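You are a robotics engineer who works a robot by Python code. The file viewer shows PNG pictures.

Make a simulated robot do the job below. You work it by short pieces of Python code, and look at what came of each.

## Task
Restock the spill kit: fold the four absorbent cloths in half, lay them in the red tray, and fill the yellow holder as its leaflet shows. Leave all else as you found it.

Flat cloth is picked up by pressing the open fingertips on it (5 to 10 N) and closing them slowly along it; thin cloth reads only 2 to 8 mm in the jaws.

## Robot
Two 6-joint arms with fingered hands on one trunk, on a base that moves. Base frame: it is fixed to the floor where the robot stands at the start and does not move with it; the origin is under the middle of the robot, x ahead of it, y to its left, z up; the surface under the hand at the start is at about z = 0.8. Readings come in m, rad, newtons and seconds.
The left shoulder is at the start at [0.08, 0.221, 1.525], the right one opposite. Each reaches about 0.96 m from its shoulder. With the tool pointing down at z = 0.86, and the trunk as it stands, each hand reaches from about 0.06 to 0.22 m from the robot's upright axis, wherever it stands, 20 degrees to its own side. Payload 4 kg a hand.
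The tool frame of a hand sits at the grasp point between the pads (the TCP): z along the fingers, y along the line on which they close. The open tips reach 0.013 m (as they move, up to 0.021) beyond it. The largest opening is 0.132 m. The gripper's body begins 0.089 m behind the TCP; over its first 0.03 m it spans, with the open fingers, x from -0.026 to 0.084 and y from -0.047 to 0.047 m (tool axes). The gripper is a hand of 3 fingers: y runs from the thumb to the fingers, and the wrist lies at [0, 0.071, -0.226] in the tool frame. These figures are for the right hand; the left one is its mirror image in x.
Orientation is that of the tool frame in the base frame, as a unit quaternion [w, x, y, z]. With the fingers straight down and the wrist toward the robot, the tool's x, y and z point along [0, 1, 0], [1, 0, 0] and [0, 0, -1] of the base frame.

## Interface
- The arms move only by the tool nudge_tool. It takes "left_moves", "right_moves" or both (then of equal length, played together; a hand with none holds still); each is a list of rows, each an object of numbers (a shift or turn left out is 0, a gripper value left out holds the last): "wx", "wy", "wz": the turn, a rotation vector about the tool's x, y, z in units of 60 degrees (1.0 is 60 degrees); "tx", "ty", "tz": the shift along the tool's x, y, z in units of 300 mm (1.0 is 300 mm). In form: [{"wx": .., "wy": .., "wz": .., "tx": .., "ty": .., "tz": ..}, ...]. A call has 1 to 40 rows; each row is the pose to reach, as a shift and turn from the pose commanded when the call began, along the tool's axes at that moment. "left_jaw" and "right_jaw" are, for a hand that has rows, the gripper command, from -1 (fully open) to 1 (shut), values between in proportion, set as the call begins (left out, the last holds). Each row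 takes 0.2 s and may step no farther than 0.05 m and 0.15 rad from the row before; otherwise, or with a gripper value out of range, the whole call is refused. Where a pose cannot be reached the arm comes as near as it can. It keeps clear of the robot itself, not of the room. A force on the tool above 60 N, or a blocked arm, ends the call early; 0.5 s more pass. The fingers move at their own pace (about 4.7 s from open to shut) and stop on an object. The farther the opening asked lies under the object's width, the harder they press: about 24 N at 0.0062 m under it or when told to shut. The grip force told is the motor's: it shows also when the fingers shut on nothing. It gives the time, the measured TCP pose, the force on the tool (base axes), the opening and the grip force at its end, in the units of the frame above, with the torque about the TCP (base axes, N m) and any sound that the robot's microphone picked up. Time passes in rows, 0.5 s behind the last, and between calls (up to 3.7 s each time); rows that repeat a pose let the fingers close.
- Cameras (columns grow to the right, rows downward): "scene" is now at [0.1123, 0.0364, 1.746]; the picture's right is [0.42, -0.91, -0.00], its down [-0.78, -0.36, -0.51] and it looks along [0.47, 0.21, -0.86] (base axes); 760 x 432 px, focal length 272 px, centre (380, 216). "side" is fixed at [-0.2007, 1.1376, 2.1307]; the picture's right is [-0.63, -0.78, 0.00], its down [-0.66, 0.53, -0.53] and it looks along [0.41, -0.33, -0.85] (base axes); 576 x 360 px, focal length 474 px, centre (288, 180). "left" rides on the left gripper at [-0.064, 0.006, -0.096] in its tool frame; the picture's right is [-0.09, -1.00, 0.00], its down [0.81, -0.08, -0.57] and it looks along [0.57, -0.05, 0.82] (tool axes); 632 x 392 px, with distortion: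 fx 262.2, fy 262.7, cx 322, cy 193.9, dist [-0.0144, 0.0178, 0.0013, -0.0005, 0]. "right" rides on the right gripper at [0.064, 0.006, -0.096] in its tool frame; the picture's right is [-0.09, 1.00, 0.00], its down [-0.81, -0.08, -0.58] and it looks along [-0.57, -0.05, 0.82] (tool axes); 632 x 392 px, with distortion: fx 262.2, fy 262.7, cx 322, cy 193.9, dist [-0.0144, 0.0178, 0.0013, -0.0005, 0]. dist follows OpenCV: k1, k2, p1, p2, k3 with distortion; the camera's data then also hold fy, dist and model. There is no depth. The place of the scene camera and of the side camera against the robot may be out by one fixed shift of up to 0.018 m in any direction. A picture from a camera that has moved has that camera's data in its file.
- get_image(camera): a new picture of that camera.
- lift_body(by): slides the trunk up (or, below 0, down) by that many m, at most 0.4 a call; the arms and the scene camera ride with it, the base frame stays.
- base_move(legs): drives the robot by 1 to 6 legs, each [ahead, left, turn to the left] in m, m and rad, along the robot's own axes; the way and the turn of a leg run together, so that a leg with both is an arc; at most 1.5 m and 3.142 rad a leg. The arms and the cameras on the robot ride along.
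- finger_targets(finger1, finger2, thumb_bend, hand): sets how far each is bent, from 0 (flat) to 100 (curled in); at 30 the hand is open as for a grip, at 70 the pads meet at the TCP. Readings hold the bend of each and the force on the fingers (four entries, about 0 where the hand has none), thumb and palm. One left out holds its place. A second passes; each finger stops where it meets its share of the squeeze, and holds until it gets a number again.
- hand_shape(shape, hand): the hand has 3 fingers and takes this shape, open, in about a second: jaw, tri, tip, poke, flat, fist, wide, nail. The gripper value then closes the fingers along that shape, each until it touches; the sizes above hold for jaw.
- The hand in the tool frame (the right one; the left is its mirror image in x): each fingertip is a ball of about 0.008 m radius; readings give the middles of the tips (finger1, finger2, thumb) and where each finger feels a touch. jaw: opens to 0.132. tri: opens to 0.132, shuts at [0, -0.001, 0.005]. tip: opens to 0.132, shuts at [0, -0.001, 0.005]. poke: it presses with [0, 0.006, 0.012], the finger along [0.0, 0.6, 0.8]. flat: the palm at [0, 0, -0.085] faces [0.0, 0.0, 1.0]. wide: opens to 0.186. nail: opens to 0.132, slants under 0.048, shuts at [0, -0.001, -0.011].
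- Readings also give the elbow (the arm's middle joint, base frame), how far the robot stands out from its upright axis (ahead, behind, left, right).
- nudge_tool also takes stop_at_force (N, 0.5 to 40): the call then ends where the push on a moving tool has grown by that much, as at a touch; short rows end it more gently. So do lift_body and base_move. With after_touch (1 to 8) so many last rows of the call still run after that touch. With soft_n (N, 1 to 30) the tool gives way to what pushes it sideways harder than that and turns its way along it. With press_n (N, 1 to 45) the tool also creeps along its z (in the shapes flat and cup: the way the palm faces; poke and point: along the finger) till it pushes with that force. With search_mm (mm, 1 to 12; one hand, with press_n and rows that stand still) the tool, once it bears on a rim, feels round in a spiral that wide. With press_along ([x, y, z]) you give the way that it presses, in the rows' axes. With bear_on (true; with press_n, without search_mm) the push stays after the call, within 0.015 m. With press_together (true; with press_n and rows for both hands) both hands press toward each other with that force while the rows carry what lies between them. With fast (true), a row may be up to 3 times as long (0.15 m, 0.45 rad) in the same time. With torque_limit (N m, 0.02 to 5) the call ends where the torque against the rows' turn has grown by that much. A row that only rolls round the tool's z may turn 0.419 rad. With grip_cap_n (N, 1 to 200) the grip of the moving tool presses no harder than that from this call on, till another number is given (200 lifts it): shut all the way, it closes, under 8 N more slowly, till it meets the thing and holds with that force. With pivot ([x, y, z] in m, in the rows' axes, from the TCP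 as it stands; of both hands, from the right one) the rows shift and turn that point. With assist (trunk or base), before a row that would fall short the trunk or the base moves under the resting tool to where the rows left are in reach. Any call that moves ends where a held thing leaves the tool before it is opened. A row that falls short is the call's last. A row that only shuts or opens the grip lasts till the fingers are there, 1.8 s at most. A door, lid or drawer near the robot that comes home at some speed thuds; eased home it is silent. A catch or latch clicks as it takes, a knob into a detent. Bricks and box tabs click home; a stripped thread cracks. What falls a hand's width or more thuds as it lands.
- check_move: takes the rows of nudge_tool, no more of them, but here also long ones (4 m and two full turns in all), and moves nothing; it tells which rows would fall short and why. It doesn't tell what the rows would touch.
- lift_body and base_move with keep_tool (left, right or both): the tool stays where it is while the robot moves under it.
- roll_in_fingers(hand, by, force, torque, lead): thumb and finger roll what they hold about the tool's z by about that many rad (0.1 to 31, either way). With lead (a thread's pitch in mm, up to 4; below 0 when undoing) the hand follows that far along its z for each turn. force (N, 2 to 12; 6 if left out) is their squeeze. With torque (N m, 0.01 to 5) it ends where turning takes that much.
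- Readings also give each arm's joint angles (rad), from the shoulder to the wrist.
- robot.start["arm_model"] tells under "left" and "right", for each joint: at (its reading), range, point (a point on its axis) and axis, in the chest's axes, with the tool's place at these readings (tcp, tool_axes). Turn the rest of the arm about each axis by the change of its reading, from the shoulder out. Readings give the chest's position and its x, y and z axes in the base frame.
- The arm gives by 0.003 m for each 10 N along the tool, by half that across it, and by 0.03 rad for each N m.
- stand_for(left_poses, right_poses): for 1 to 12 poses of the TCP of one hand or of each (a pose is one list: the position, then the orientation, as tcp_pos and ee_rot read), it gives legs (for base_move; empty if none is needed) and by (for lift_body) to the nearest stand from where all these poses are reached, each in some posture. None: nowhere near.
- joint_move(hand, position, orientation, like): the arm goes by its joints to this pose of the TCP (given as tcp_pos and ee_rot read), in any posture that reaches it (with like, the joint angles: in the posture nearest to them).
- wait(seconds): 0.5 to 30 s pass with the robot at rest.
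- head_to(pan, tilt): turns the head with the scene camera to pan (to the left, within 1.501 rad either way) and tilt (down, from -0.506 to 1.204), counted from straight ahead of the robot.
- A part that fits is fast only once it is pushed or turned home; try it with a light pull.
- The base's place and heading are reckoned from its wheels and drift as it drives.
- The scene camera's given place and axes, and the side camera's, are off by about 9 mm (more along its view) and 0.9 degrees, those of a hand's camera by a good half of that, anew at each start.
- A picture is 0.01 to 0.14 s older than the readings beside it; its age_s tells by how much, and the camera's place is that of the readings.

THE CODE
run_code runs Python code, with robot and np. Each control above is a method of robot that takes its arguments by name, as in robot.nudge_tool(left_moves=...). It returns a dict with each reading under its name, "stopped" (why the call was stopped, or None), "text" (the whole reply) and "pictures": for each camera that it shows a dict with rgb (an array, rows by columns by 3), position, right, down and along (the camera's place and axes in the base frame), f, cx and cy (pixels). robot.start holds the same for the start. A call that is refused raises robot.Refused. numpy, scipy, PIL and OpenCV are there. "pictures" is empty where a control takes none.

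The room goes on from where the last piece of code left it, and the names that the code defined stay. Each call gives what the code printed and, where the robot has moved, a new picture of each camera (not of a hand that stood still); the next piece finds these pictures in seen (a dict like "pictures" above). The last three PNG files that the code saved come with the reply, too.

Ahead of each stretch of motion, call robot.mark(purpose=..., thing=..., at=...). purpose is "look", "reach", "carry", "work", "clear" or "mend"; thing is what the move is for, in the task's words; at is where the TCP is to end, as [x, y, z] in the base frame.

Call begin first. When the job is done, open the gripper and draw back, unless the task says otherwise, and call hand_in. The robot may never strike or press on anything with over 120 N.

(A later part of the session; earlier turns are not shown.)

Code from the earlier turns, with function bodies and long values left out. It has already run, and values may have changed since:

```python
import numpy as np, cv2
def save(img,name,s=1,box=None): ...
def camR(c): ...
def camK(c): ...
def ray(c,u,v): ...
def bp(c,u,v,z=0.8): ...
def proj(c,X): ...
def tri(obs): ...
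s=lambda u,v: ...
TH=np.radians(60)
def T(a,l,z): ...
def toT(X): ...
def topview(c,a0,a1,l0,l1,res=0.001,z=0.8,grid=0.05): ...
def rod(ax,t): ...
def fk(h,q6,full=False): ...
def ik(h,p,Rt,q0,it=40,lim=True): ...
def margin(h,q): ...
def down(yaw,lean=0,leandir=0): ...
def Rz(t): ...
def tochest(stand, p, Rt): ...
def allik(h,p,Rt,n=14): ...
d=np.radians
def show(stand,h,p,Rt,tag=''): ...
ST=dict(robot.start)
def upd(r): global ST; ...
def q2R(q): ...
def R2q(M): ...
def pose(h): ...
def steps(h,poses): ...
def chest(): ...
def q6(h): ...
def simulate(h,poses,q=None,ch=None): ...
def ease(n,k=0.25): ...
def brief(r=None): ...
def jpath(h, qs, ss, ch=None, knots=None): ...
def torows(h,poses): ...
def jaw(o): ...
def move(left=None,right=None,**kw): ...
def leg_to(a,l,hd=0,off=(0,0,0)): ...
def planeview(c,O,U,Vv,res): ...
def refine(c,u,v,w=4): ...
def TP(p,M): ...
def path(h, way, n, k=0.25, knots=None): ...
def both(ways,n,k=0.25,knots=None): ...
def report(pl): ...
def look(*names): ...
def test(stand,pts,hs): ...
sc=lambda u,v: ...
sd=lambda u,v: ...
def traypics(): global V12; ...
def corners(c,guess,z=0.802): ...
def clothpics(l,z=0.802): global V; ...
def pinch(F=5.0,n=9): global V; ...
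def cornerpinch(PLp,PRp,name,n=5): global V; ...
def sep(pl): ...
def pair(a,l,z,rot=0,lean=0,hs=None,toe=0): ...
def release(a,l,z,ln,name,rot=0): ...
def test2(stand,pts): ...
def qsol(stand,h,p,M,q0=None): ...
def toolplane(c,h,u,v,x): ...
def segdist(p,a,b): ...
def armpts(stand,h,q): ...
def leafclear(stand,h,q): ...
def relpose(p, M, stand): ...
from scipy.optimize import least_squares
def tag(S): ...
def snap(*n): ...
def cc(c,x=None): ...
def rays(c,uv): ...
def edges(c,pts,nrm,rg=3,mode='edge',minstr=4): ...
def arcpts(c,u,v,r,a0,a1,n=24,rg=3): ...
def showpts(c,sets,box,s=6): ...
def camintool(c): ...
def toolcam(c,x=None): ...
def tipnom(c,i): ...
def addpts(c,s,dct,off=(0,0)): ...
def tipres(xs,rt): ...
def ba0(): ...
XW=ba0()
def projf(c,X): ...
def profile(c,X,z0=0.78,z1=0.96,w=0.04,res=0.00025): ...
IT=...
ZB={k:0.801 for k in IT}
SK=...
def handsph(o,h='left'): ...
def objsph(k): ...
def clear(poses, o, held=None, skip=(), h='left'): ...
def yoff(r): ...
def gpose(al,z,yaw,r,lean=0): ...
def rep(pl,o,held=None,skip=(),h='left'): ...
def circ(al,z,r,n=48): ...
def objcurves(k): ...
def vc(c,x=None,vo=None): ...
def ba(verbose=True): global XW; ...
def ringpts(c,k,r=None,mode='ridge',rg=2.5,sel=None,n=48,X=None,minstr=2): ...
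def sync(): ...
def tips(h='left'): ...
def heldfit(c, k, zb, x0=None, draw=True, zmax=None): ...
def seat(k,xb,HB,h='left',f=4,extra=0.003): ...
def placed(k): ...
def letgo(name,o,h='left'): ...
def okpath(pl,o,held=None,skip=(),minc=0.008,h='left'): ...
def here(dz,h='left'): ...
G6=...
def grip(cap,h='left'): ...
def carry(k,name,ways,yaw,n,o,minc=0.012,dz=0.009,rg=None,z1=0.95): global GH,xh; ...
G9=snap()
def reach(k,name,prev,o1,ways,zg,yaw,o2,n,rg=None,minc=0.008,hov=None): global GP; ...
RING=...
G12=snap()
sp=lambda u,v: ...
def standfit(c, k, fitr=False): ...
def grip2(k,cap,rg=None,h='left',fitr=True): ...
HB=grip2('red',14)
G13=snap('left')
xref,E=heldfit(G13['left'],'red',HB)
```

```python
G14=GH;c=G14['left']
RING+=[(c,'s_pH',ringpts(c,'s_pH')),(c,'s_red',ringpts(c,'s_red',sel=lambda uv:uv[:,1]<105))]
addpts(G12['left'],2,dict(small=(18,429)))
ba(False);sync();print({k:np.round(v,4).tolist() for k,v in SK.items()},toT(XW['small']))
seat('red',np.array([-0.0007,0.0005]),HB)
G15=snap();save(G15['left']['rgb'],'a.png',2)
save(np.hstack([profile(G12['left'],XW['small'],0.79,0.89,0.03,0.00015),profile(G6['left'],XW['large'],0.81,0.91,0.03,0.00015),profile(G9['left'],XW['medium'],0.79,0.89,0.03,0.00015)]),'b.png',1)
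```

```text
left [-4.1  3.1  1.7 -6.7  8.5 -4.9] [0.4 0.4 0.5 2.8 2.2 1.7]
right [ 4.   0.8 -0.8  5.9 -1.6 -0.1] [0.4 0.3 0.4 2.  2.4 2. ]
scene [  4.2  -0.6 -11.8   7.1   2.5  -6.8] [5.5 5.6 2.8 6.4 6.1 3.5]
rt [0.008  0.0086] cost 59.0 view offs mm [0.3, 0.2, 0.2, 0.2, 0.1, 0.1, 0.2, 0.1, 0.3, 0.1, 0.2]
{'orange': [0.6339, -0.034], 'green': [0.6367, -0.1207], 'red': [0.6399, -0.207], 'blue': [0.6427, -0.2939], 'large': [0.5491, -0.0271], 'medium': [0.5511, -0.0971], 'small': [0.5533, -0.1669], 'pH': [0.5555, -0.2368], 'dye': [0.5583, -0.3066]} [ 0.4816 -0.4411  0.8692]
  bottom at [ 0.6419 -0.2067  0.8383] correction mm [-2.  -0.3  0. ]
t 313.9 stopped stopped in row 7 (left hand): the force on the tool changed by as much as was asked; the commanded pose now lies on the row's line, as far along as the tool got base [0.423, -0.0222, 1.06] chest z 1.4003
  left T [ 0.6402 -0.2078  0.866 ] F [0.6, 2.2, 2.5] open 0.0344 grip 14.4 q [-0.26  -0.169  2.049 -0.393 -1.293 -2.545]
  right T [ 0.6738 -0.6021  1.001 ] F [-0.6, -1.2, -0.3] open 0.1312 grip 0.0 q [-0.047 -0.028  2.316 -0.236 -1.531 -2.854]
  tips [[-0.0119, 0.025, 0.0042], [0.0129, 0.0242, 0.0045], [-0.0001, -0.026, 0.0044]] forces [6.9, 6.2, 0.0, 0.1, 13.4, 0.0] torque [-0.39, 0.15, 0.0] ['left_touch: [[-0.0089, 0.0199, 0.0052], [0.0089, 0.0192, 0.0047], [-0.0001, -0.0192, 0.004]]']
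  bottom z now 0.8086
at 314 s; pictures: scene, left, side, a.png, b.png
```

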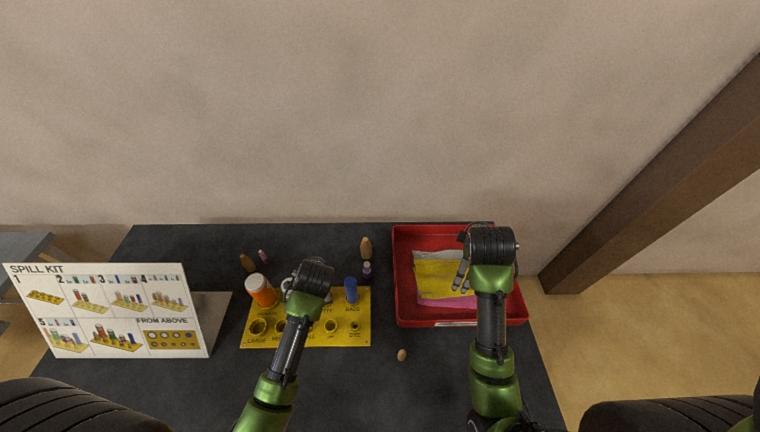

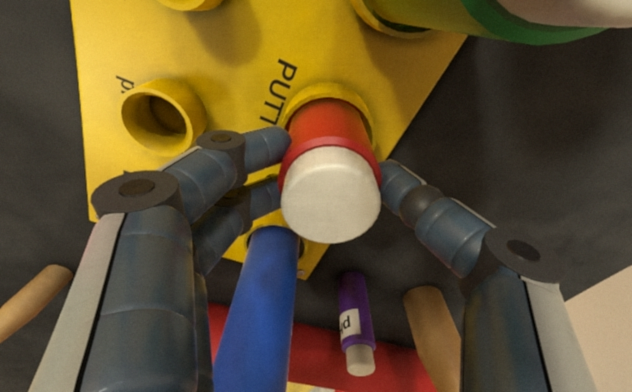

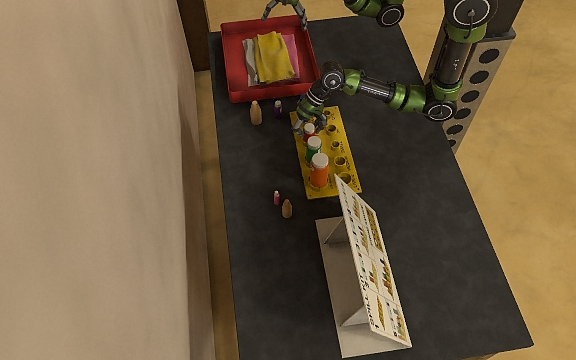

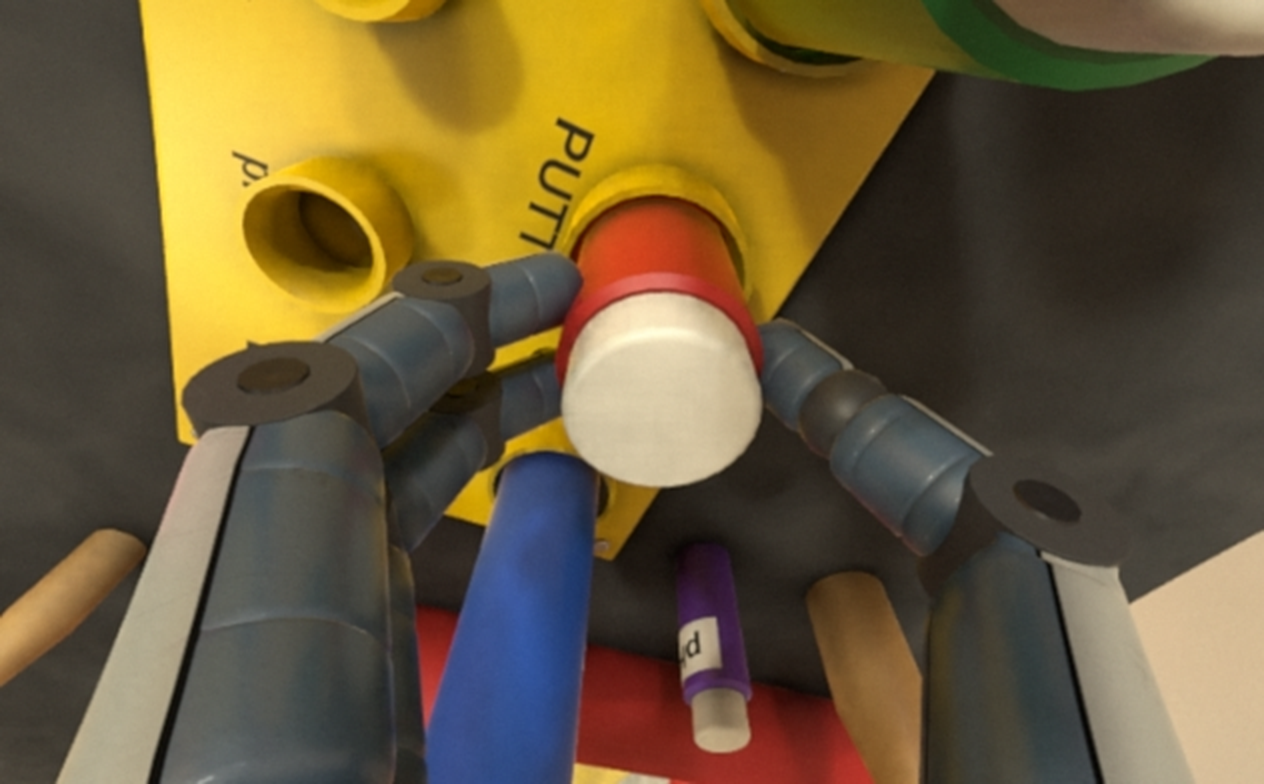

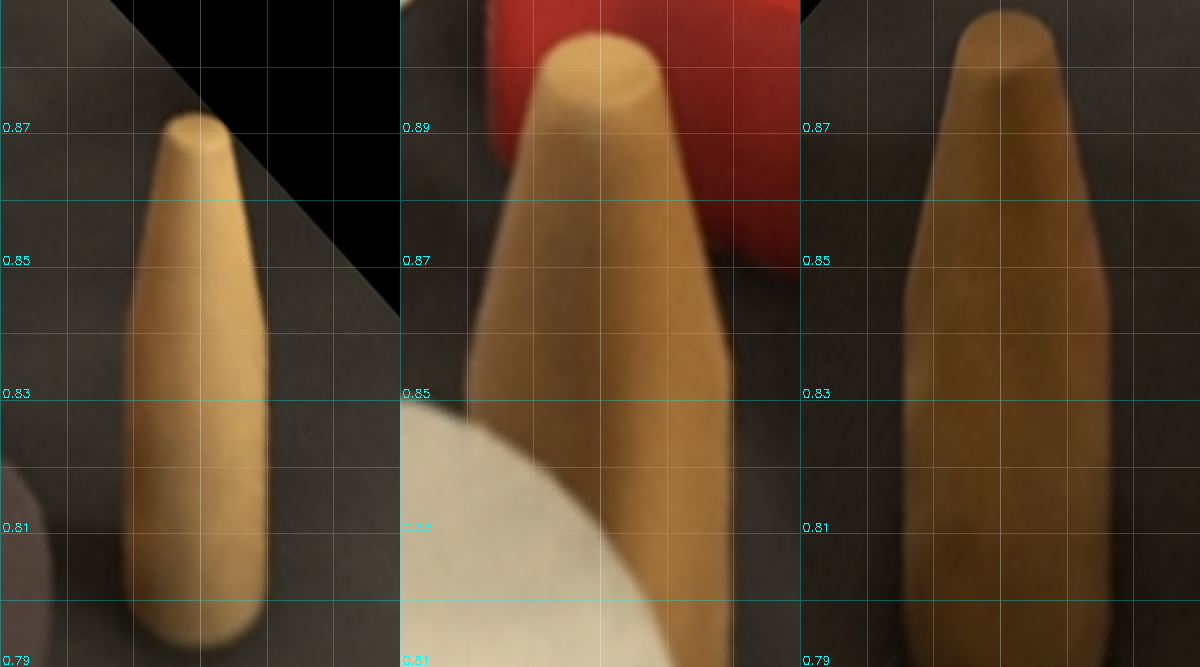

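```python
placed('red')
IT['small'][2:]=[0.869,0.0107,0.838,0.005];IT['medium'][2:]=[0.8835,0.0153,0.846,0.007];IT['large'][2:]=[0.900,0.0197,0.855,0.009]
x,y,th=ST['robot x, y, heading'];bT=toT([x,y,0]);SH=(bT[0],bT[1],th-TH,1.40)
ZG={'small':0.8395,'medium':0.8465,'large':0.855,'dye':0.852,'pH':0.862}
import copy
sv=copy.deepcopy(IT),dict(ZB)
def mc(dct): 
    if not dct: return '  --     '
    k=min(dct,key=dct.get);return '%.3f %-3s'%(dct[k],k[:3])
yaws=(-195,-180,-165,-150,-135,-120,-105,-90)
print(' '*12,'  '.join('%-14d'%y for y in yaws))
for k in ('small','medium','large','dye','pH'):
    r=IT[k][3];s1=[];s2=[]
    for yw in yaws:
        for s_,al,z,o in ((s1,IT[k][:2],ZG[k],2*r+0.022),(s2,SK[k],ZG[k]+0.008,2*r+0.012)):
            m=min((lambda q,e:margin('left',q).min() if e<1e-3 else -1)(*qsol(SH,'left',(al[0],al[1],zz),down(d(yw)))) for zz in (z,z+0.05))
            s_.append('%5.2f %s'%(m,mc(clear([gpose(al,z,yw,r)],o,skip=(k,)))))
    print('%-7s pick'%k,' '.join(s1));print('%-7s seat'%k,' '.join(s2));placed(k)
IT,ZB=sv
```

```text
-195            -180            -165            -150            -135            -120            -105            -90           
small   pick  0.44   --       0.42   --       0.26   --       0.09   --      -1.00   --      -1.00   --      -1.00   --      -1.00   --     
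small   seat -1.00 -0.000 red -1.00 0.010 red  0.23 -0.000 gre  0.25 -0.005 gre  0.28 0.001 gre  0.29 0.014 gre  0.12 0.029 gre -1.00 0.038 red
medium  pick -1.00 0.001 lea -1.00 0.004 lea -1.00 0.016 lea -1.00 0.032 lea  0.27 0.025 dye  0.54 0.016 dye  0.54 0.004 dye  0.40 -0.009 dye
medium  seat -1.00 -0.012 gre -1.00 -0.006 gre -1.00 0.007 gre  0.22 -0.000 ora  0.24 -0.000 ora  0.27 0.008 sma  0.26 0.001 sma  0.09 0.004 sma
large   pick -1.00 -0.001 pH   0.22 -0.001 pH   0.50 -0.002 pH   0.59 0.002 pH   0.46 0.013 pH   0.32 0.027 pH   0.18   --       0.05   --     
large   seat -1.00 -0.013 ora -1.00 -0.013 ora -1.00 -0.010 ora -1.00 0.005 ora  0.25 0.015 med  0.27 0.004 med  0.30 -0.004 med  0.22 -0.001 med
dye     pick -1.00   --      -1.00   --      -1.00   --       0.08   --       0.37   --       0.61   --       0.49   --       0.35   --     
dye     seat  0.13 0.005 blu  0.30 -0.006 blu  0.33 -0.007 blu  0.31 0.003 blu  0.15 0.018 blu -1.00 0.032 blu -1.00 0.040 blu -1.00   --     
pH      pick -1.00 0.009 blu  0.27 0.011 blu  0.53 0.021 blu  0.46 0.028 blu  0.32 0.018 blu  0.18 0.015 blu  0.03 0.017 blu -1.00 0.026 blu
pH      seat -1.00 0.016 blu  0.20 0.014 red  0.22 0.009 red  0.25 0.011 red  0.25 0.017 red  0.09 0.010 dye -1.00 0.006 dye -1.00 0.008 dye
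at 314 s; pictures: none, as the robot has not moved
```

```python
sv=copy.deepcopy(IT),dict(ZB)
yaws=(-145,-138,-131,-124,-117,-110,-103)
print(' '*12,'  '.join('%-14d'%y for y in yaws))
for k in ('medium','large','small','dye','pH'):
    r=IT[k][3];s1=[];s2=[]
    for yw in yaws:
        for s_,al,z,o in ((s1,IT[k][:2],ZG[k],2*r+0.018),(s2,SK[k],ZG[k]+0.008,2*r+0.008)):
            m=min((lambda q,e:margin('left',q).min() if e<1e-3 else -1)(*qsol(SH,'left',(al[0],al[1],zz),down(d(yw)))) for zz in (z,z+0.06))
            s_.append('%5.2f %s'%(m,mc(clear([gpose(al,z+dz,yw,r) for dz in (0,0.015,0.03)],o,skip=(k,)))))
    print('%-7s pick'%k,' '.join(s1));print('%-7s seat'%k,' '.join(s2));placed(k)
IT,ZB=sv
```

```text
-145            -138            -131            -124            -117            -110            -103          
medium  pick  0.07 0.030 dye  0.20 0.026 dye  0.33 0.022 dye  0.46 0.018 dye  0.58 0.013 dye  0.56 0.008 dye  0.50 0.002 dye
medium  seat  0.20 -0.001 ora  0.21 -0.001 ora  0.23 0.002 ora  0.24 0.006 ora  0.26 0.011 ora  0.28 0.018 ora  0.22 0.025 ora
large   pick  0.53 0.005 pH   0.47 0.011 pH   0.40 0.017 pH   0.34 0.023 pH   0.27 0.030 pH   0.21 0.037 pH   0.15   --     
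large   seat  0.08 0.010 ora  0.22 0.017 ora  0.23 0.012 med  0.24 0.007 med  0.25 0.002 med  0.27 -0.002 med  0.29 -0.004 med
small   pick  0.02   --      -1.00   --      -1.00   --      -1.00   --      -1.00   --      -1.00   --      -1.00   --     
small   seat  0.24 -0.003 gre  0.25 -0.000 gre  0.27 0.004 gre  0.28 0.010 gre  0.23 0.010 med  0.15 0.002 med  0.07 -0.004 med
dye     pick  0.17   --       0.30   --       0.43   --       0.55   --       0.57   --       0.51   --       0.45   --     
dye     seat  0.24 0.008 blu  0.16 0.015 blu  0.09 0.022 blu  0.01 0.029 blu -1.00 0.035 blu -1.00 0.040 blu -1.00 0.040 blu
pH      pick  0.39 0.024 blu  0.33 0.020 blu  0.26 0.017 blu  0.20 0.015 blu  0.13 0.015 blu  0.06 0.016 blu -1.00 0.018 blu
pH      seat  0.24 0.013 red  0.26 0.016 red  0.18 0.017 dye  0.11 0.013 dye  0.03 0.009 dye -1.00 0.007 dye -1.00 0.007 dye
at 314 s; pictures: none, as the robot has not moved
```

```python
reach('medium','medium wooden plug',('red','red PUTTY jar'),0.054,[here(0.055),gpose((0.685,-0.18),0.958,-153,0.02),gpose((0.748,-0.04),0.968,-135,0.02),gpose((0.752,0.05),0.935,-126,0.02)],ZG['medium'],-125,0.052,23,hov=0.895)
```

```text
left steps [0.018 0.01 ] err 0.0001 margin [1.61 1.   0.39 2.48 0.53 0.38] elbow z 1.024 q5 -1.31
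  clear {'green': 0.039, 'blue': 0.039, 'red': 0.005} forearm-leaflet 0.329
left steps [0.028 0.056] err 0.0001 margin [1.52 1.   0.39 2.46 0.45 0.36] elbow z 1.024 q5 -1.18
  clear {'green': 0.038, 'blue': 0.039, 'dye': 0.019, 'medium': 0.011} forearm-leaflet 0.11
t 315.1 opening 0.0532
t 320.1 stopped None base [0.423, -0.0222, 1.06] chest z 1.4003
  left T [0.752  0.0673 0.8459] F [0.5, 2.2, 2.1] open 0.052 grip 0.1 q [ 0.347  0.244  1.517 -0.405 -1.185 -2.501]
  right T [ 0.6735 -0.6015  1.0012] F [-0.9, -0.9, -0.3] open 0.1312 grip 0.1 q [-0.047 -0.03   2.318 -0.236 -1.532 -2.854]
at 320 s; pictures: scene, left, side, a.png
```

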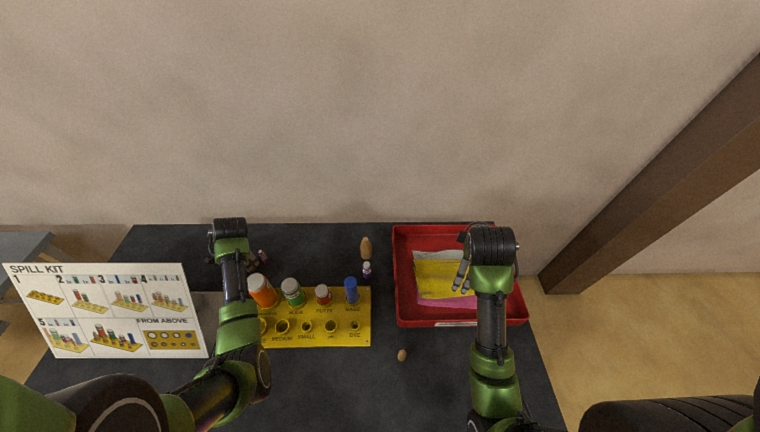

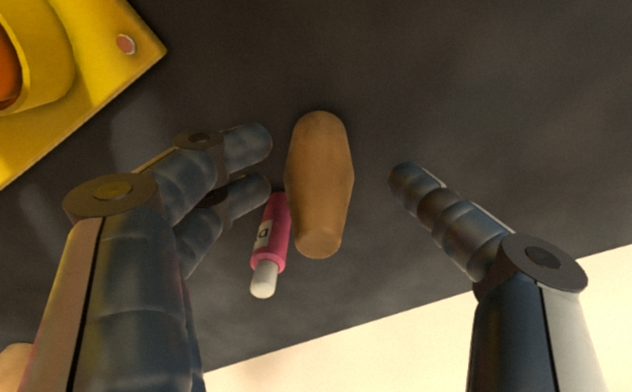

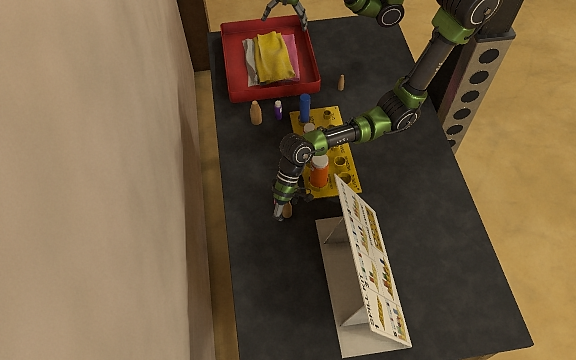

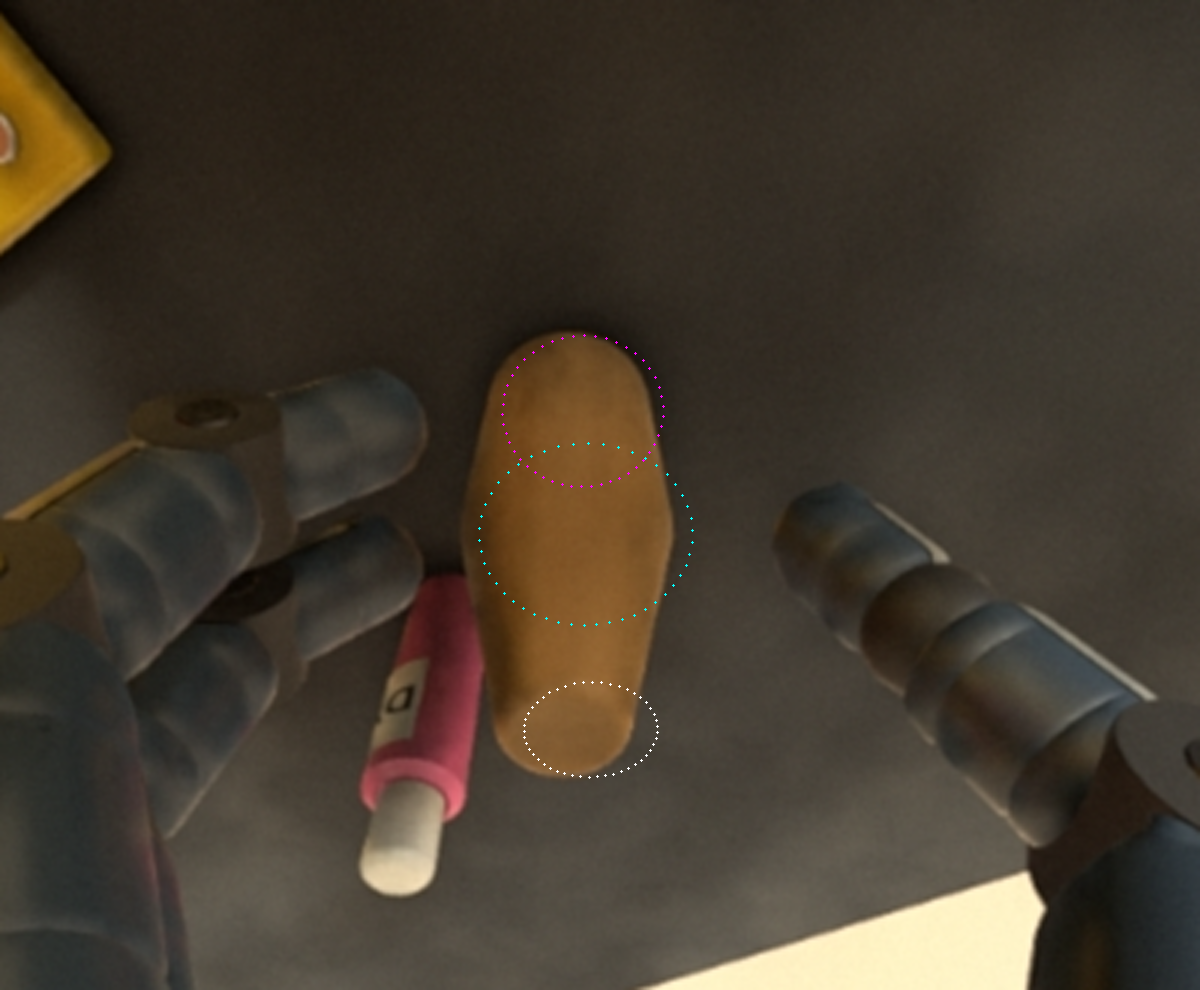

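```python
addpts(GP['left'],3,dict(dye=(398,867)),off=(130,0))
HB=grip2('medium',10);G16=snap('left');xref,E=heldfit(G16['left'],'medium',HB,zmax=0.018)
save(showpts(G16['left'],E,(200,50,450,300),4),'c.png',1)
r=0.0153
ways=[here(0.06),gpose((0.735,0.025),0.985,-122,r),gpose((0.66,-0.05),1.018,-118,r),gpose((0.58,-0.092),0.995,-112,r),gpose(SK['medium'],0.945,-108,r)]
pl=path('left',ways+[gpose(SK['medium'],0.83+0.009+HB,-107,r)],26);rep(pl,0.025,held=('medium',HB))
```

```text
stands at [0.7495 0.0634] r 0.0153 shift mm [-1.8 -2.1] rms 0.16 [24, 16, 16]
  shift mm (tool) [0.3 3.3 0. ]
t 322.2 stopped None base [0.423, -0.0222, 1.06] chest z 1.4003
  left T [0.7509 0.0645 0.846 ] F [0.2, 1.7, 2.2] open 0.0224 grip 7.0 q [ 0.342  0.239  1.524 -0.407 -1.189 -2.498]
  right T [ 0.6734 -0.6016  1.0012] F [-1.1, -1.1, -0.4] open 0.1312 grip 0.0 q [-0.047 -0.03   2.318 -0.236 -1.532 -2.854]
  tips [[-0.0116, 0.0202, 0.0047], [0.0122, 0.0189, 0.0052], [0.0001, -0.0198, 0.0037]] forces [4.1, 3.3, 0.1, 0.1, 7.3, 0.1] torque [-0.33, 0.04, 0.0] ['left_touch: [[-0.0079, 0.0148, 0.0053], [0.0075, 0.0143, 0.0048], [-0.0003, -0.0115, 0.0043]]']
  held medium bottom xy mm [0.7 1. ] grip xy [0.1 1.8] rms 1.07 [24, 15, 16]
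left steps [0.025 0.031] err 0.0001 margin [1.53 0.86 0.18 2.17 0.11 0.43] elbow z 1.024 q5 -1.19
  clear {'green': 0.037, 'orange': 0.019, 'dye': 0.016} forearm-leaflet 0.112
at 322 s; pictures: scene, left, side, c.png
```

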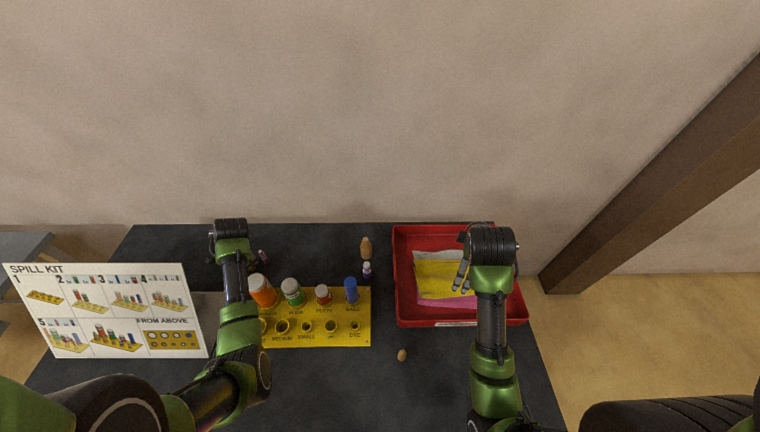

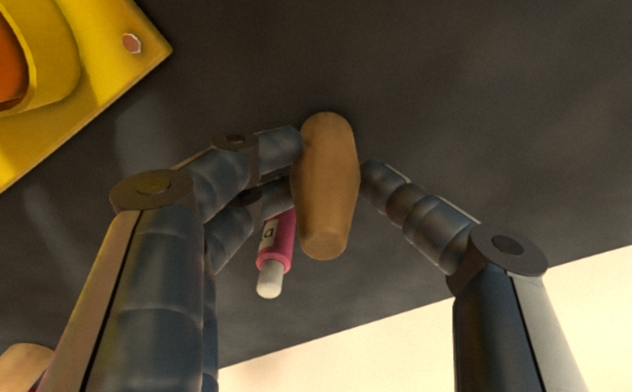

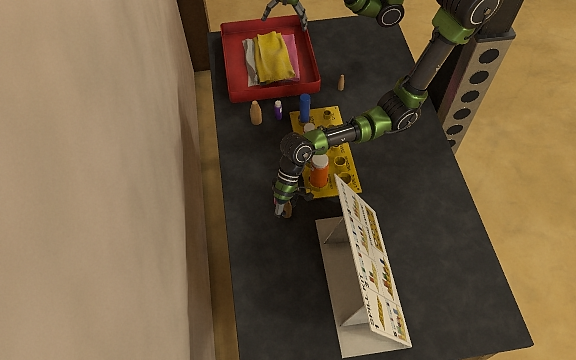

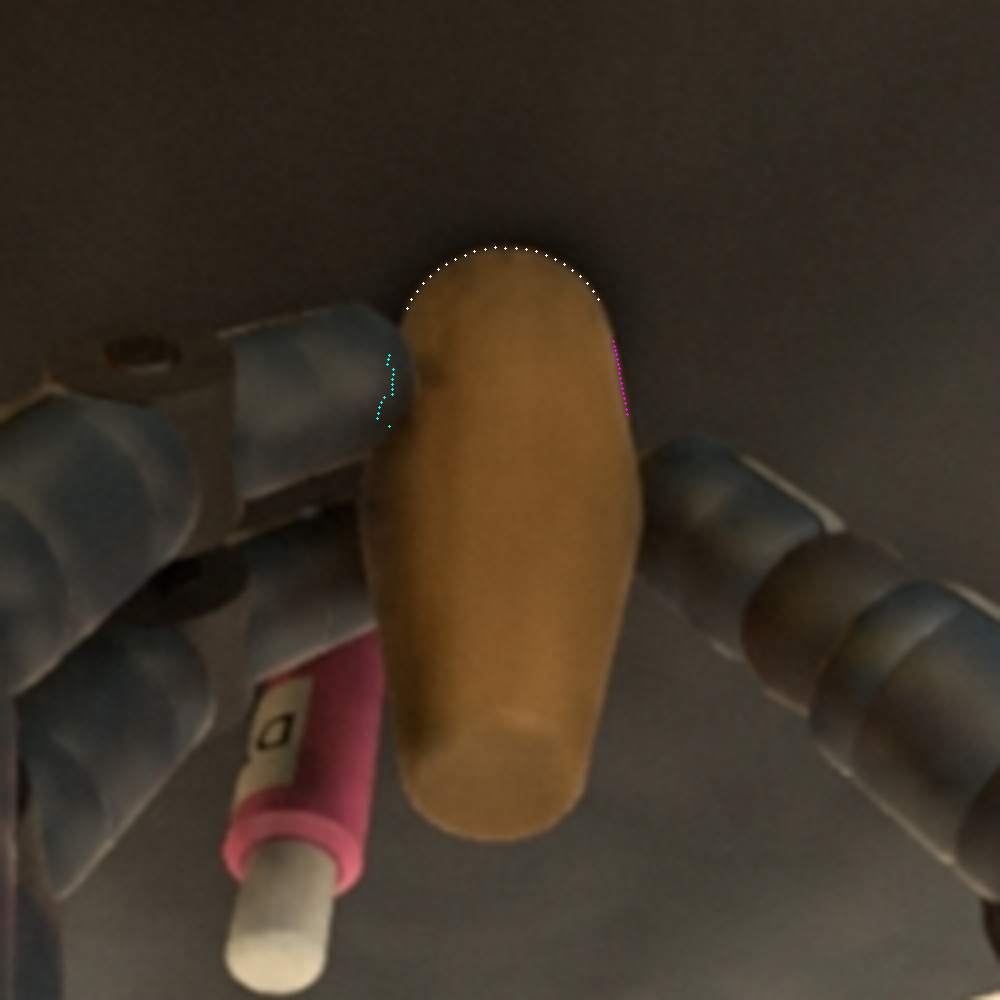

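```python
cm=robot.check_move(left_moves=torows('left',pl));print(cm['text'][:600])
carry('medium','medium wooden plug',ways,-107,26,0.024)
```

```text
every row is in reach
left fingertips at the last pose, as now bent (base frame): [[0.364, 0.406, 0.879], [0.381, 0.423, 0.879], [0.346, 0.443, 0.88]]
  at the seat, opened: {'orange': 0.021}
left steps [0.025 0.03 ] err 0.0001 margin [1.53 0.86 0.18 2.17 0.11 0.43] elbow z 1.024 q5 -1.19
  clear {'green': 0.037, 'orange': 0.019, 'dye': 0.016} forearm-leaflet 0.112
t 327.8 stopped None base [0.423, -0.0222, 1.06] chest z 1.4003
  left T [ 0.5507 -0.0961  0.8845] F [0.6, 2.2, 1.5] open 0.0224 grip 7.3 q [-0.035 -0.302  2.218 -0.665 -1.663 -2.   ]
  right T [ 0.6735 -0.6019  1.0011] F [-1.0, -1.0, -0.5] open 0.1312 grip 0.0 q [-0.047 -0.028  2.314 -0.236 -1.531 -2.854]
  tips [[-0.0116, 0.0202, 0.0047], [0.0122, 0.0189, 0.0052], [0.0003, -0.0194, 0.0037]] forces [3.9, 3.2, 0.0, 0.0, 7.0, 0.0] torque [-0.39, 0.1, 0.05] ['left_touch: [[-0.0077, 0.0146, 0.005], [0.0085, 0.0143, 0.0054], [-0.0002, -0.0131, 0.0038]]']
  held medium bottom xy mm [0.6 1.2] grip xy [1.4 0.7] rms 1.64 [24, 14, 16]
at 328 s; pictures: scene, left, side, a.png, b.png
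```

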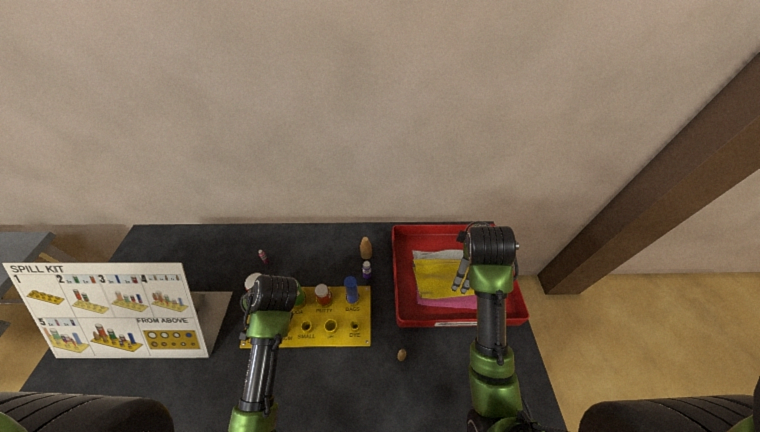

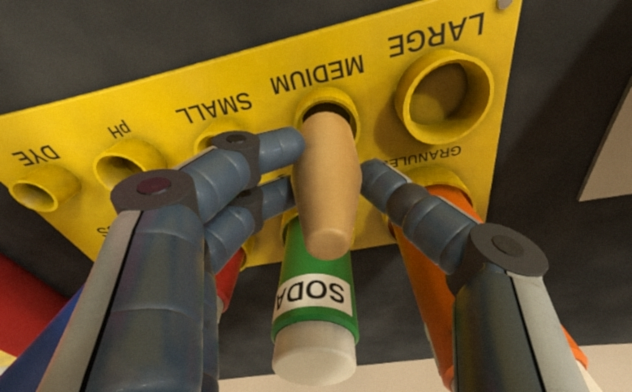

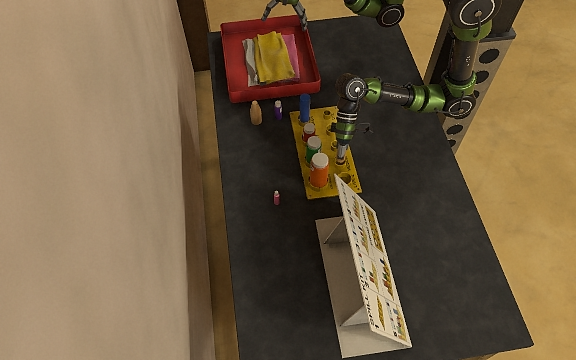

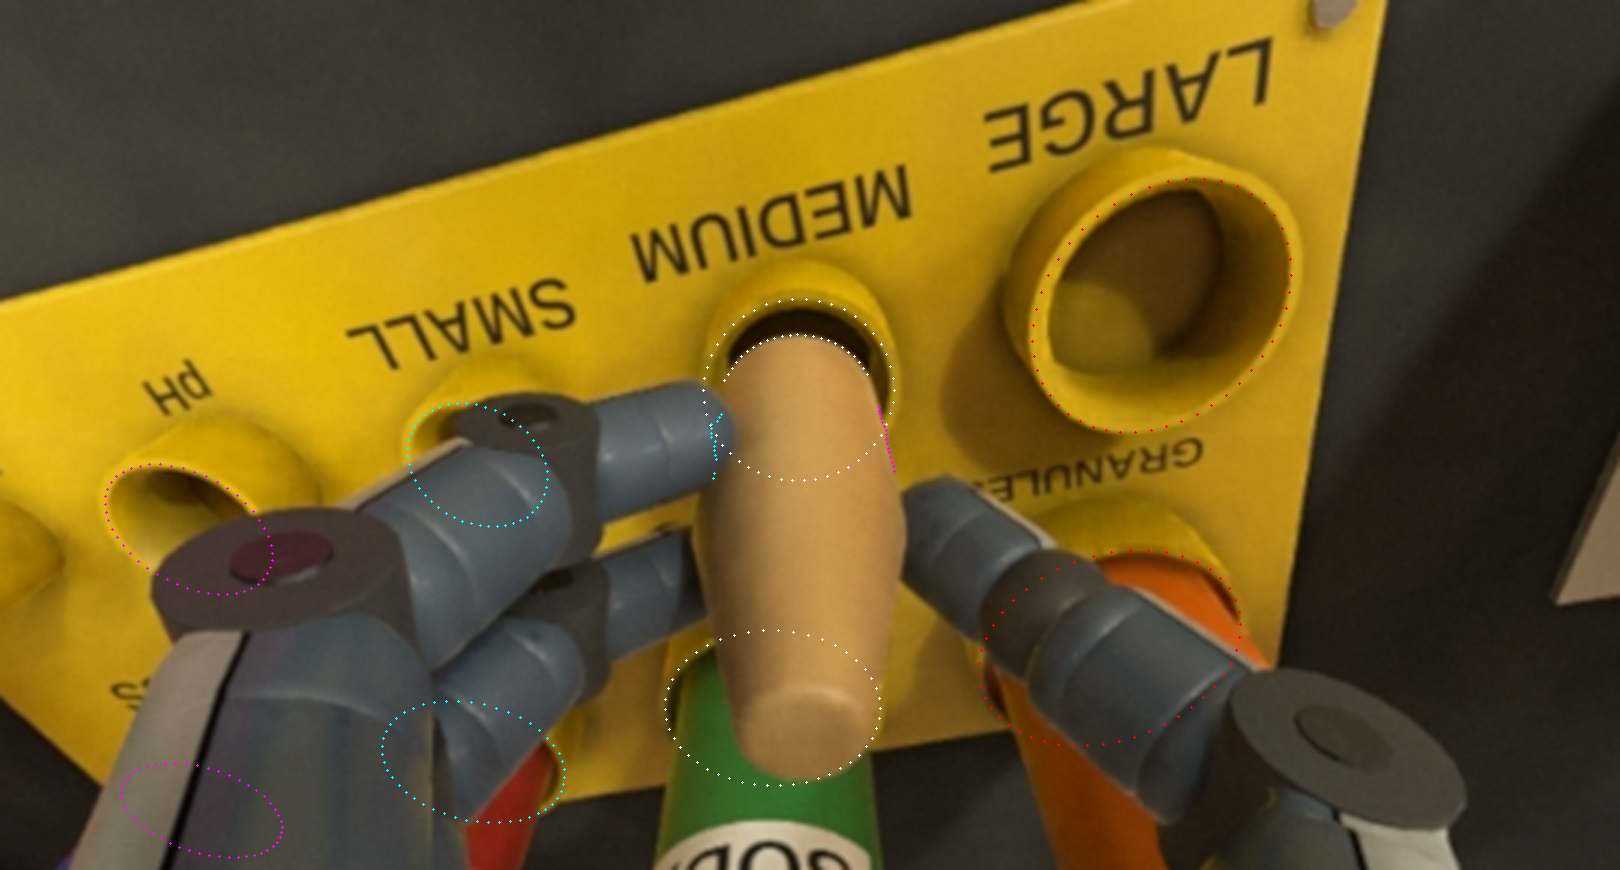

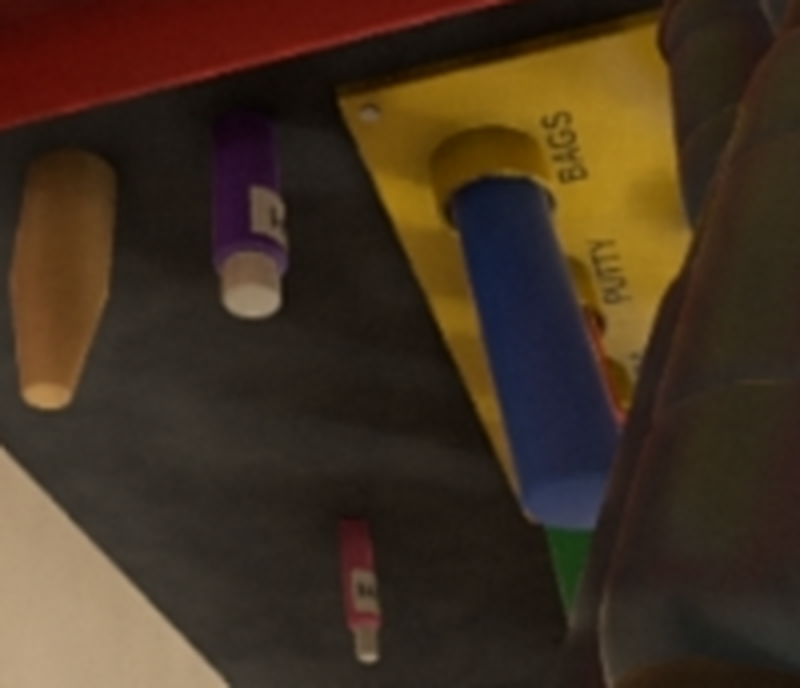

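```python
G17=GH;c=G17['left']
RING+=[(c,'s_large',ringpts(c,'s_large')),(c,'s_dye',ringpts(c,'s_dye')),(c,'s_medium',ringpts(c,'s_medium',sel=lambda uv:uv[:,1]<122))]
ba(False);sync();print({k:np.round(v,4).tolist() for k,v in SK.items()},toT(XW['dye']))
seat('medium',np.array([0.0004,0.0012]),HB,f=3.5)
G18=snap();save(G18['left']['rgb'],'a.png',2)
```

```text
left [-4.1  3.1  1.7 -6.7  8.2 -4.9] [0.3 0.3 0.5 2.6 1.9 1.4]
right [ 4.   0.8 -0.8  5.5 -1.2 -0.2] [0.4 0.3 0.4 1.8 2.3 2. ]
scene [  4.3  -0.6 -12.    7.    2.5  -6.8] [5.6 5.6 2.8 6.4 6.1 3.5]
rt [0.008  0.0086] cost 61.8 view offs mm [0.3, 0.1, 0.2, 0.2, 0.1, 0.1, 0.2, 0.3, 0.1, 0.3, 0.1, 0.2, 0.4]
{'orange': [0.6339, -0.034], 'green': [0.6367, -0.1207], 'red': [0.6398, -0.207], 'blue': [0.6426, -0.294], 'large': [0.549, -0.0271], 'medium': [0.5511, -0.0971], 'small': [0.5532, -0.167], 'pH': [0.5554, -0.2369], 'dye': [0.558, -0.3067]} [0.7757 0.0192 0.8687]
  bottom at [ 0.5507 -0.0976  0.8395] correction mm [0.4 0.5 0. ]
t 330.2 stopped stopped in row 8 (left hand): the force on the tool changed by as much as was asked; the commanded pose now lies on the row's line, as far along as the tool got base [0.423, -0.0222, 1.06] chest z 1.4002
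  left T [ 0.5517 -0.0956  0.8529] F [1.4, 2.1, 1.5] open 0.0224 grip 8.7 q [-0.033 -0.318  2.136 -0.661 -1.587 -1.943]
  right T [ 0.6738 -0.6018  1.0011] F [-0.3, -1.3, -0.2] open 0.1312 grip 0.0 q [-0.047 -0.028  2.314 -0.236 -1.531 -2.854]
  tips [[-0.0116, 0.0202, 0.0047], [0.0122, 0.0189, 0.0052], [0.0002, -0.0184, 0.0042]] forces [4.7, 4.4, 0.1, 0.0, 8.1, 0.0] torque [-0.36, 0.25, 0.05] ['left_touch: [[-0.0077, 0.0152, 0.0042], [0.0085, 0.0139, 0.005], [0.0005, -0.0129, 0.0045]]']
  bottom z now 0.8079
at 330 s; pictures: scene, left, side, a.png
```

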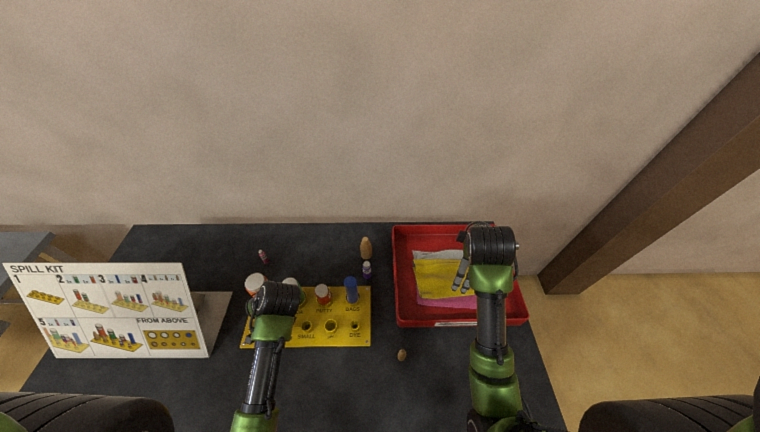

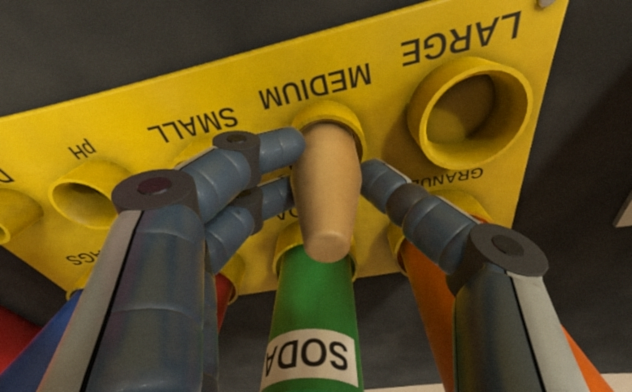

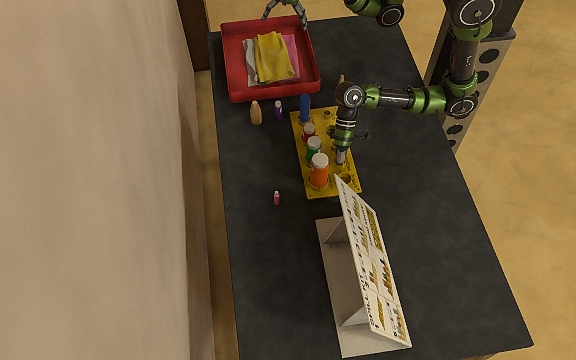

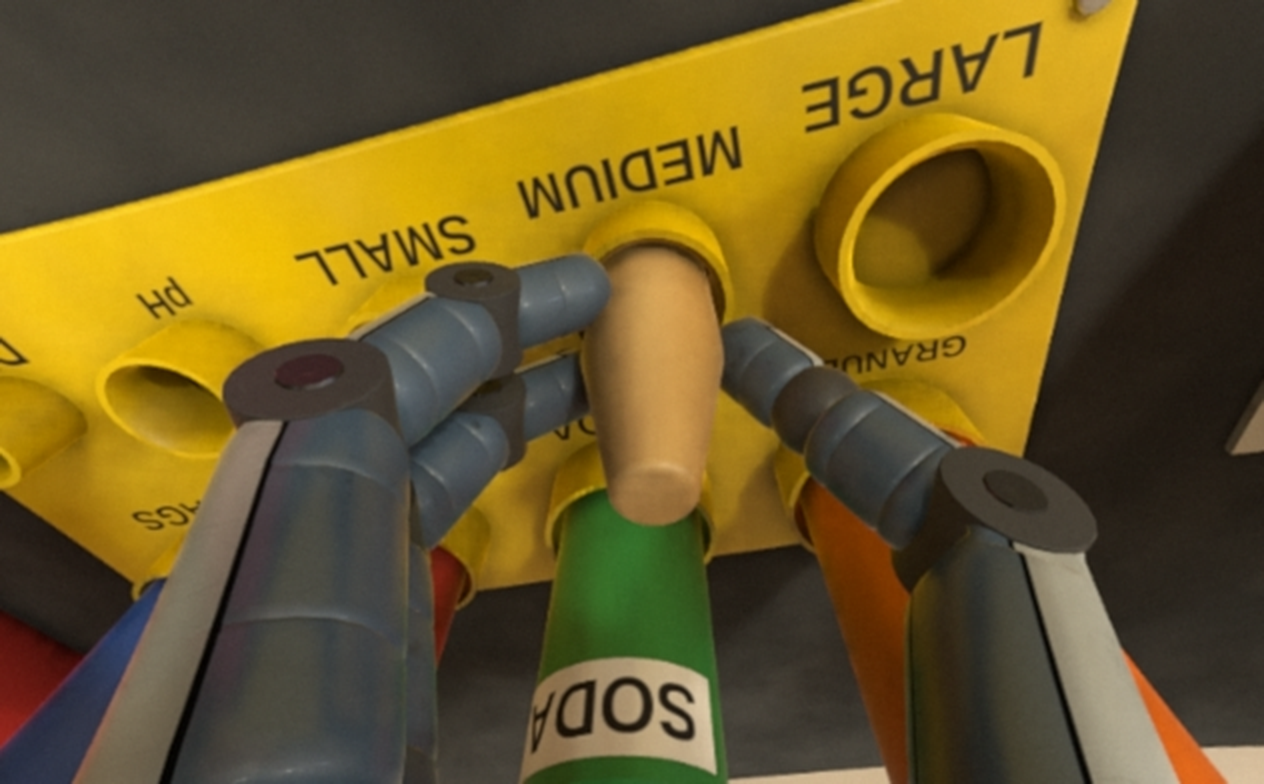

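```python
placed('medium')
reach('large','large wooden plug',('medium','medium wooden plug'),0.043,[here(0.075),gpose((0.585,-0.135),0.97,-116,0.02),gpose((0.68,-0.225),0.978,-126,0.02),gpose((0.785,-0.31),0.958,-129,0.02)],ZG['large'],-129,0.060,24,hov=0.915)
```

```text
left steps [0.02 0.  ] err 0.0001 margin [1.84 0.85 0.26 2.19 0.24 0.91] elbow z 1.028 q5 -1.6
  clear {'orange': 0.02, 'medium': 0.007} forearm-leaflet 0.273
left steps [0.032 0.08 ] err 0.0001 margin [1.43 0.85 0.23 2.17 0.13 0.78] elbow z 1.024 q5 -1.48
  clear {'green': 0.036, 'orange': 0.019, 'blue': 0.032, 'large': 0.011, 'pH': 0.019} forearm-leaflet 0.273
t 331.4 opening 0.042
t 336.7 stopped None base [0.423, -0.0222, 1.06] chest z 1.4003
  left T [ 0.8131 -0.3268  0.8548] F [1.0, 2.1, 1.5] open 0.0596 grip 0.1 q [-0.436  0.461  1.222 -0.674 -1.494 -1.834]
  right T [ 0.6735 -0.6025  1.001 ] F [-0.8, -1.0, -0.6] open 0.1312 grip 0.0 q [-0.047 -0.031  2.32  -0.236 -1.532 -2.854]
at 337 s; pictures: scene, left, side, a.png
```

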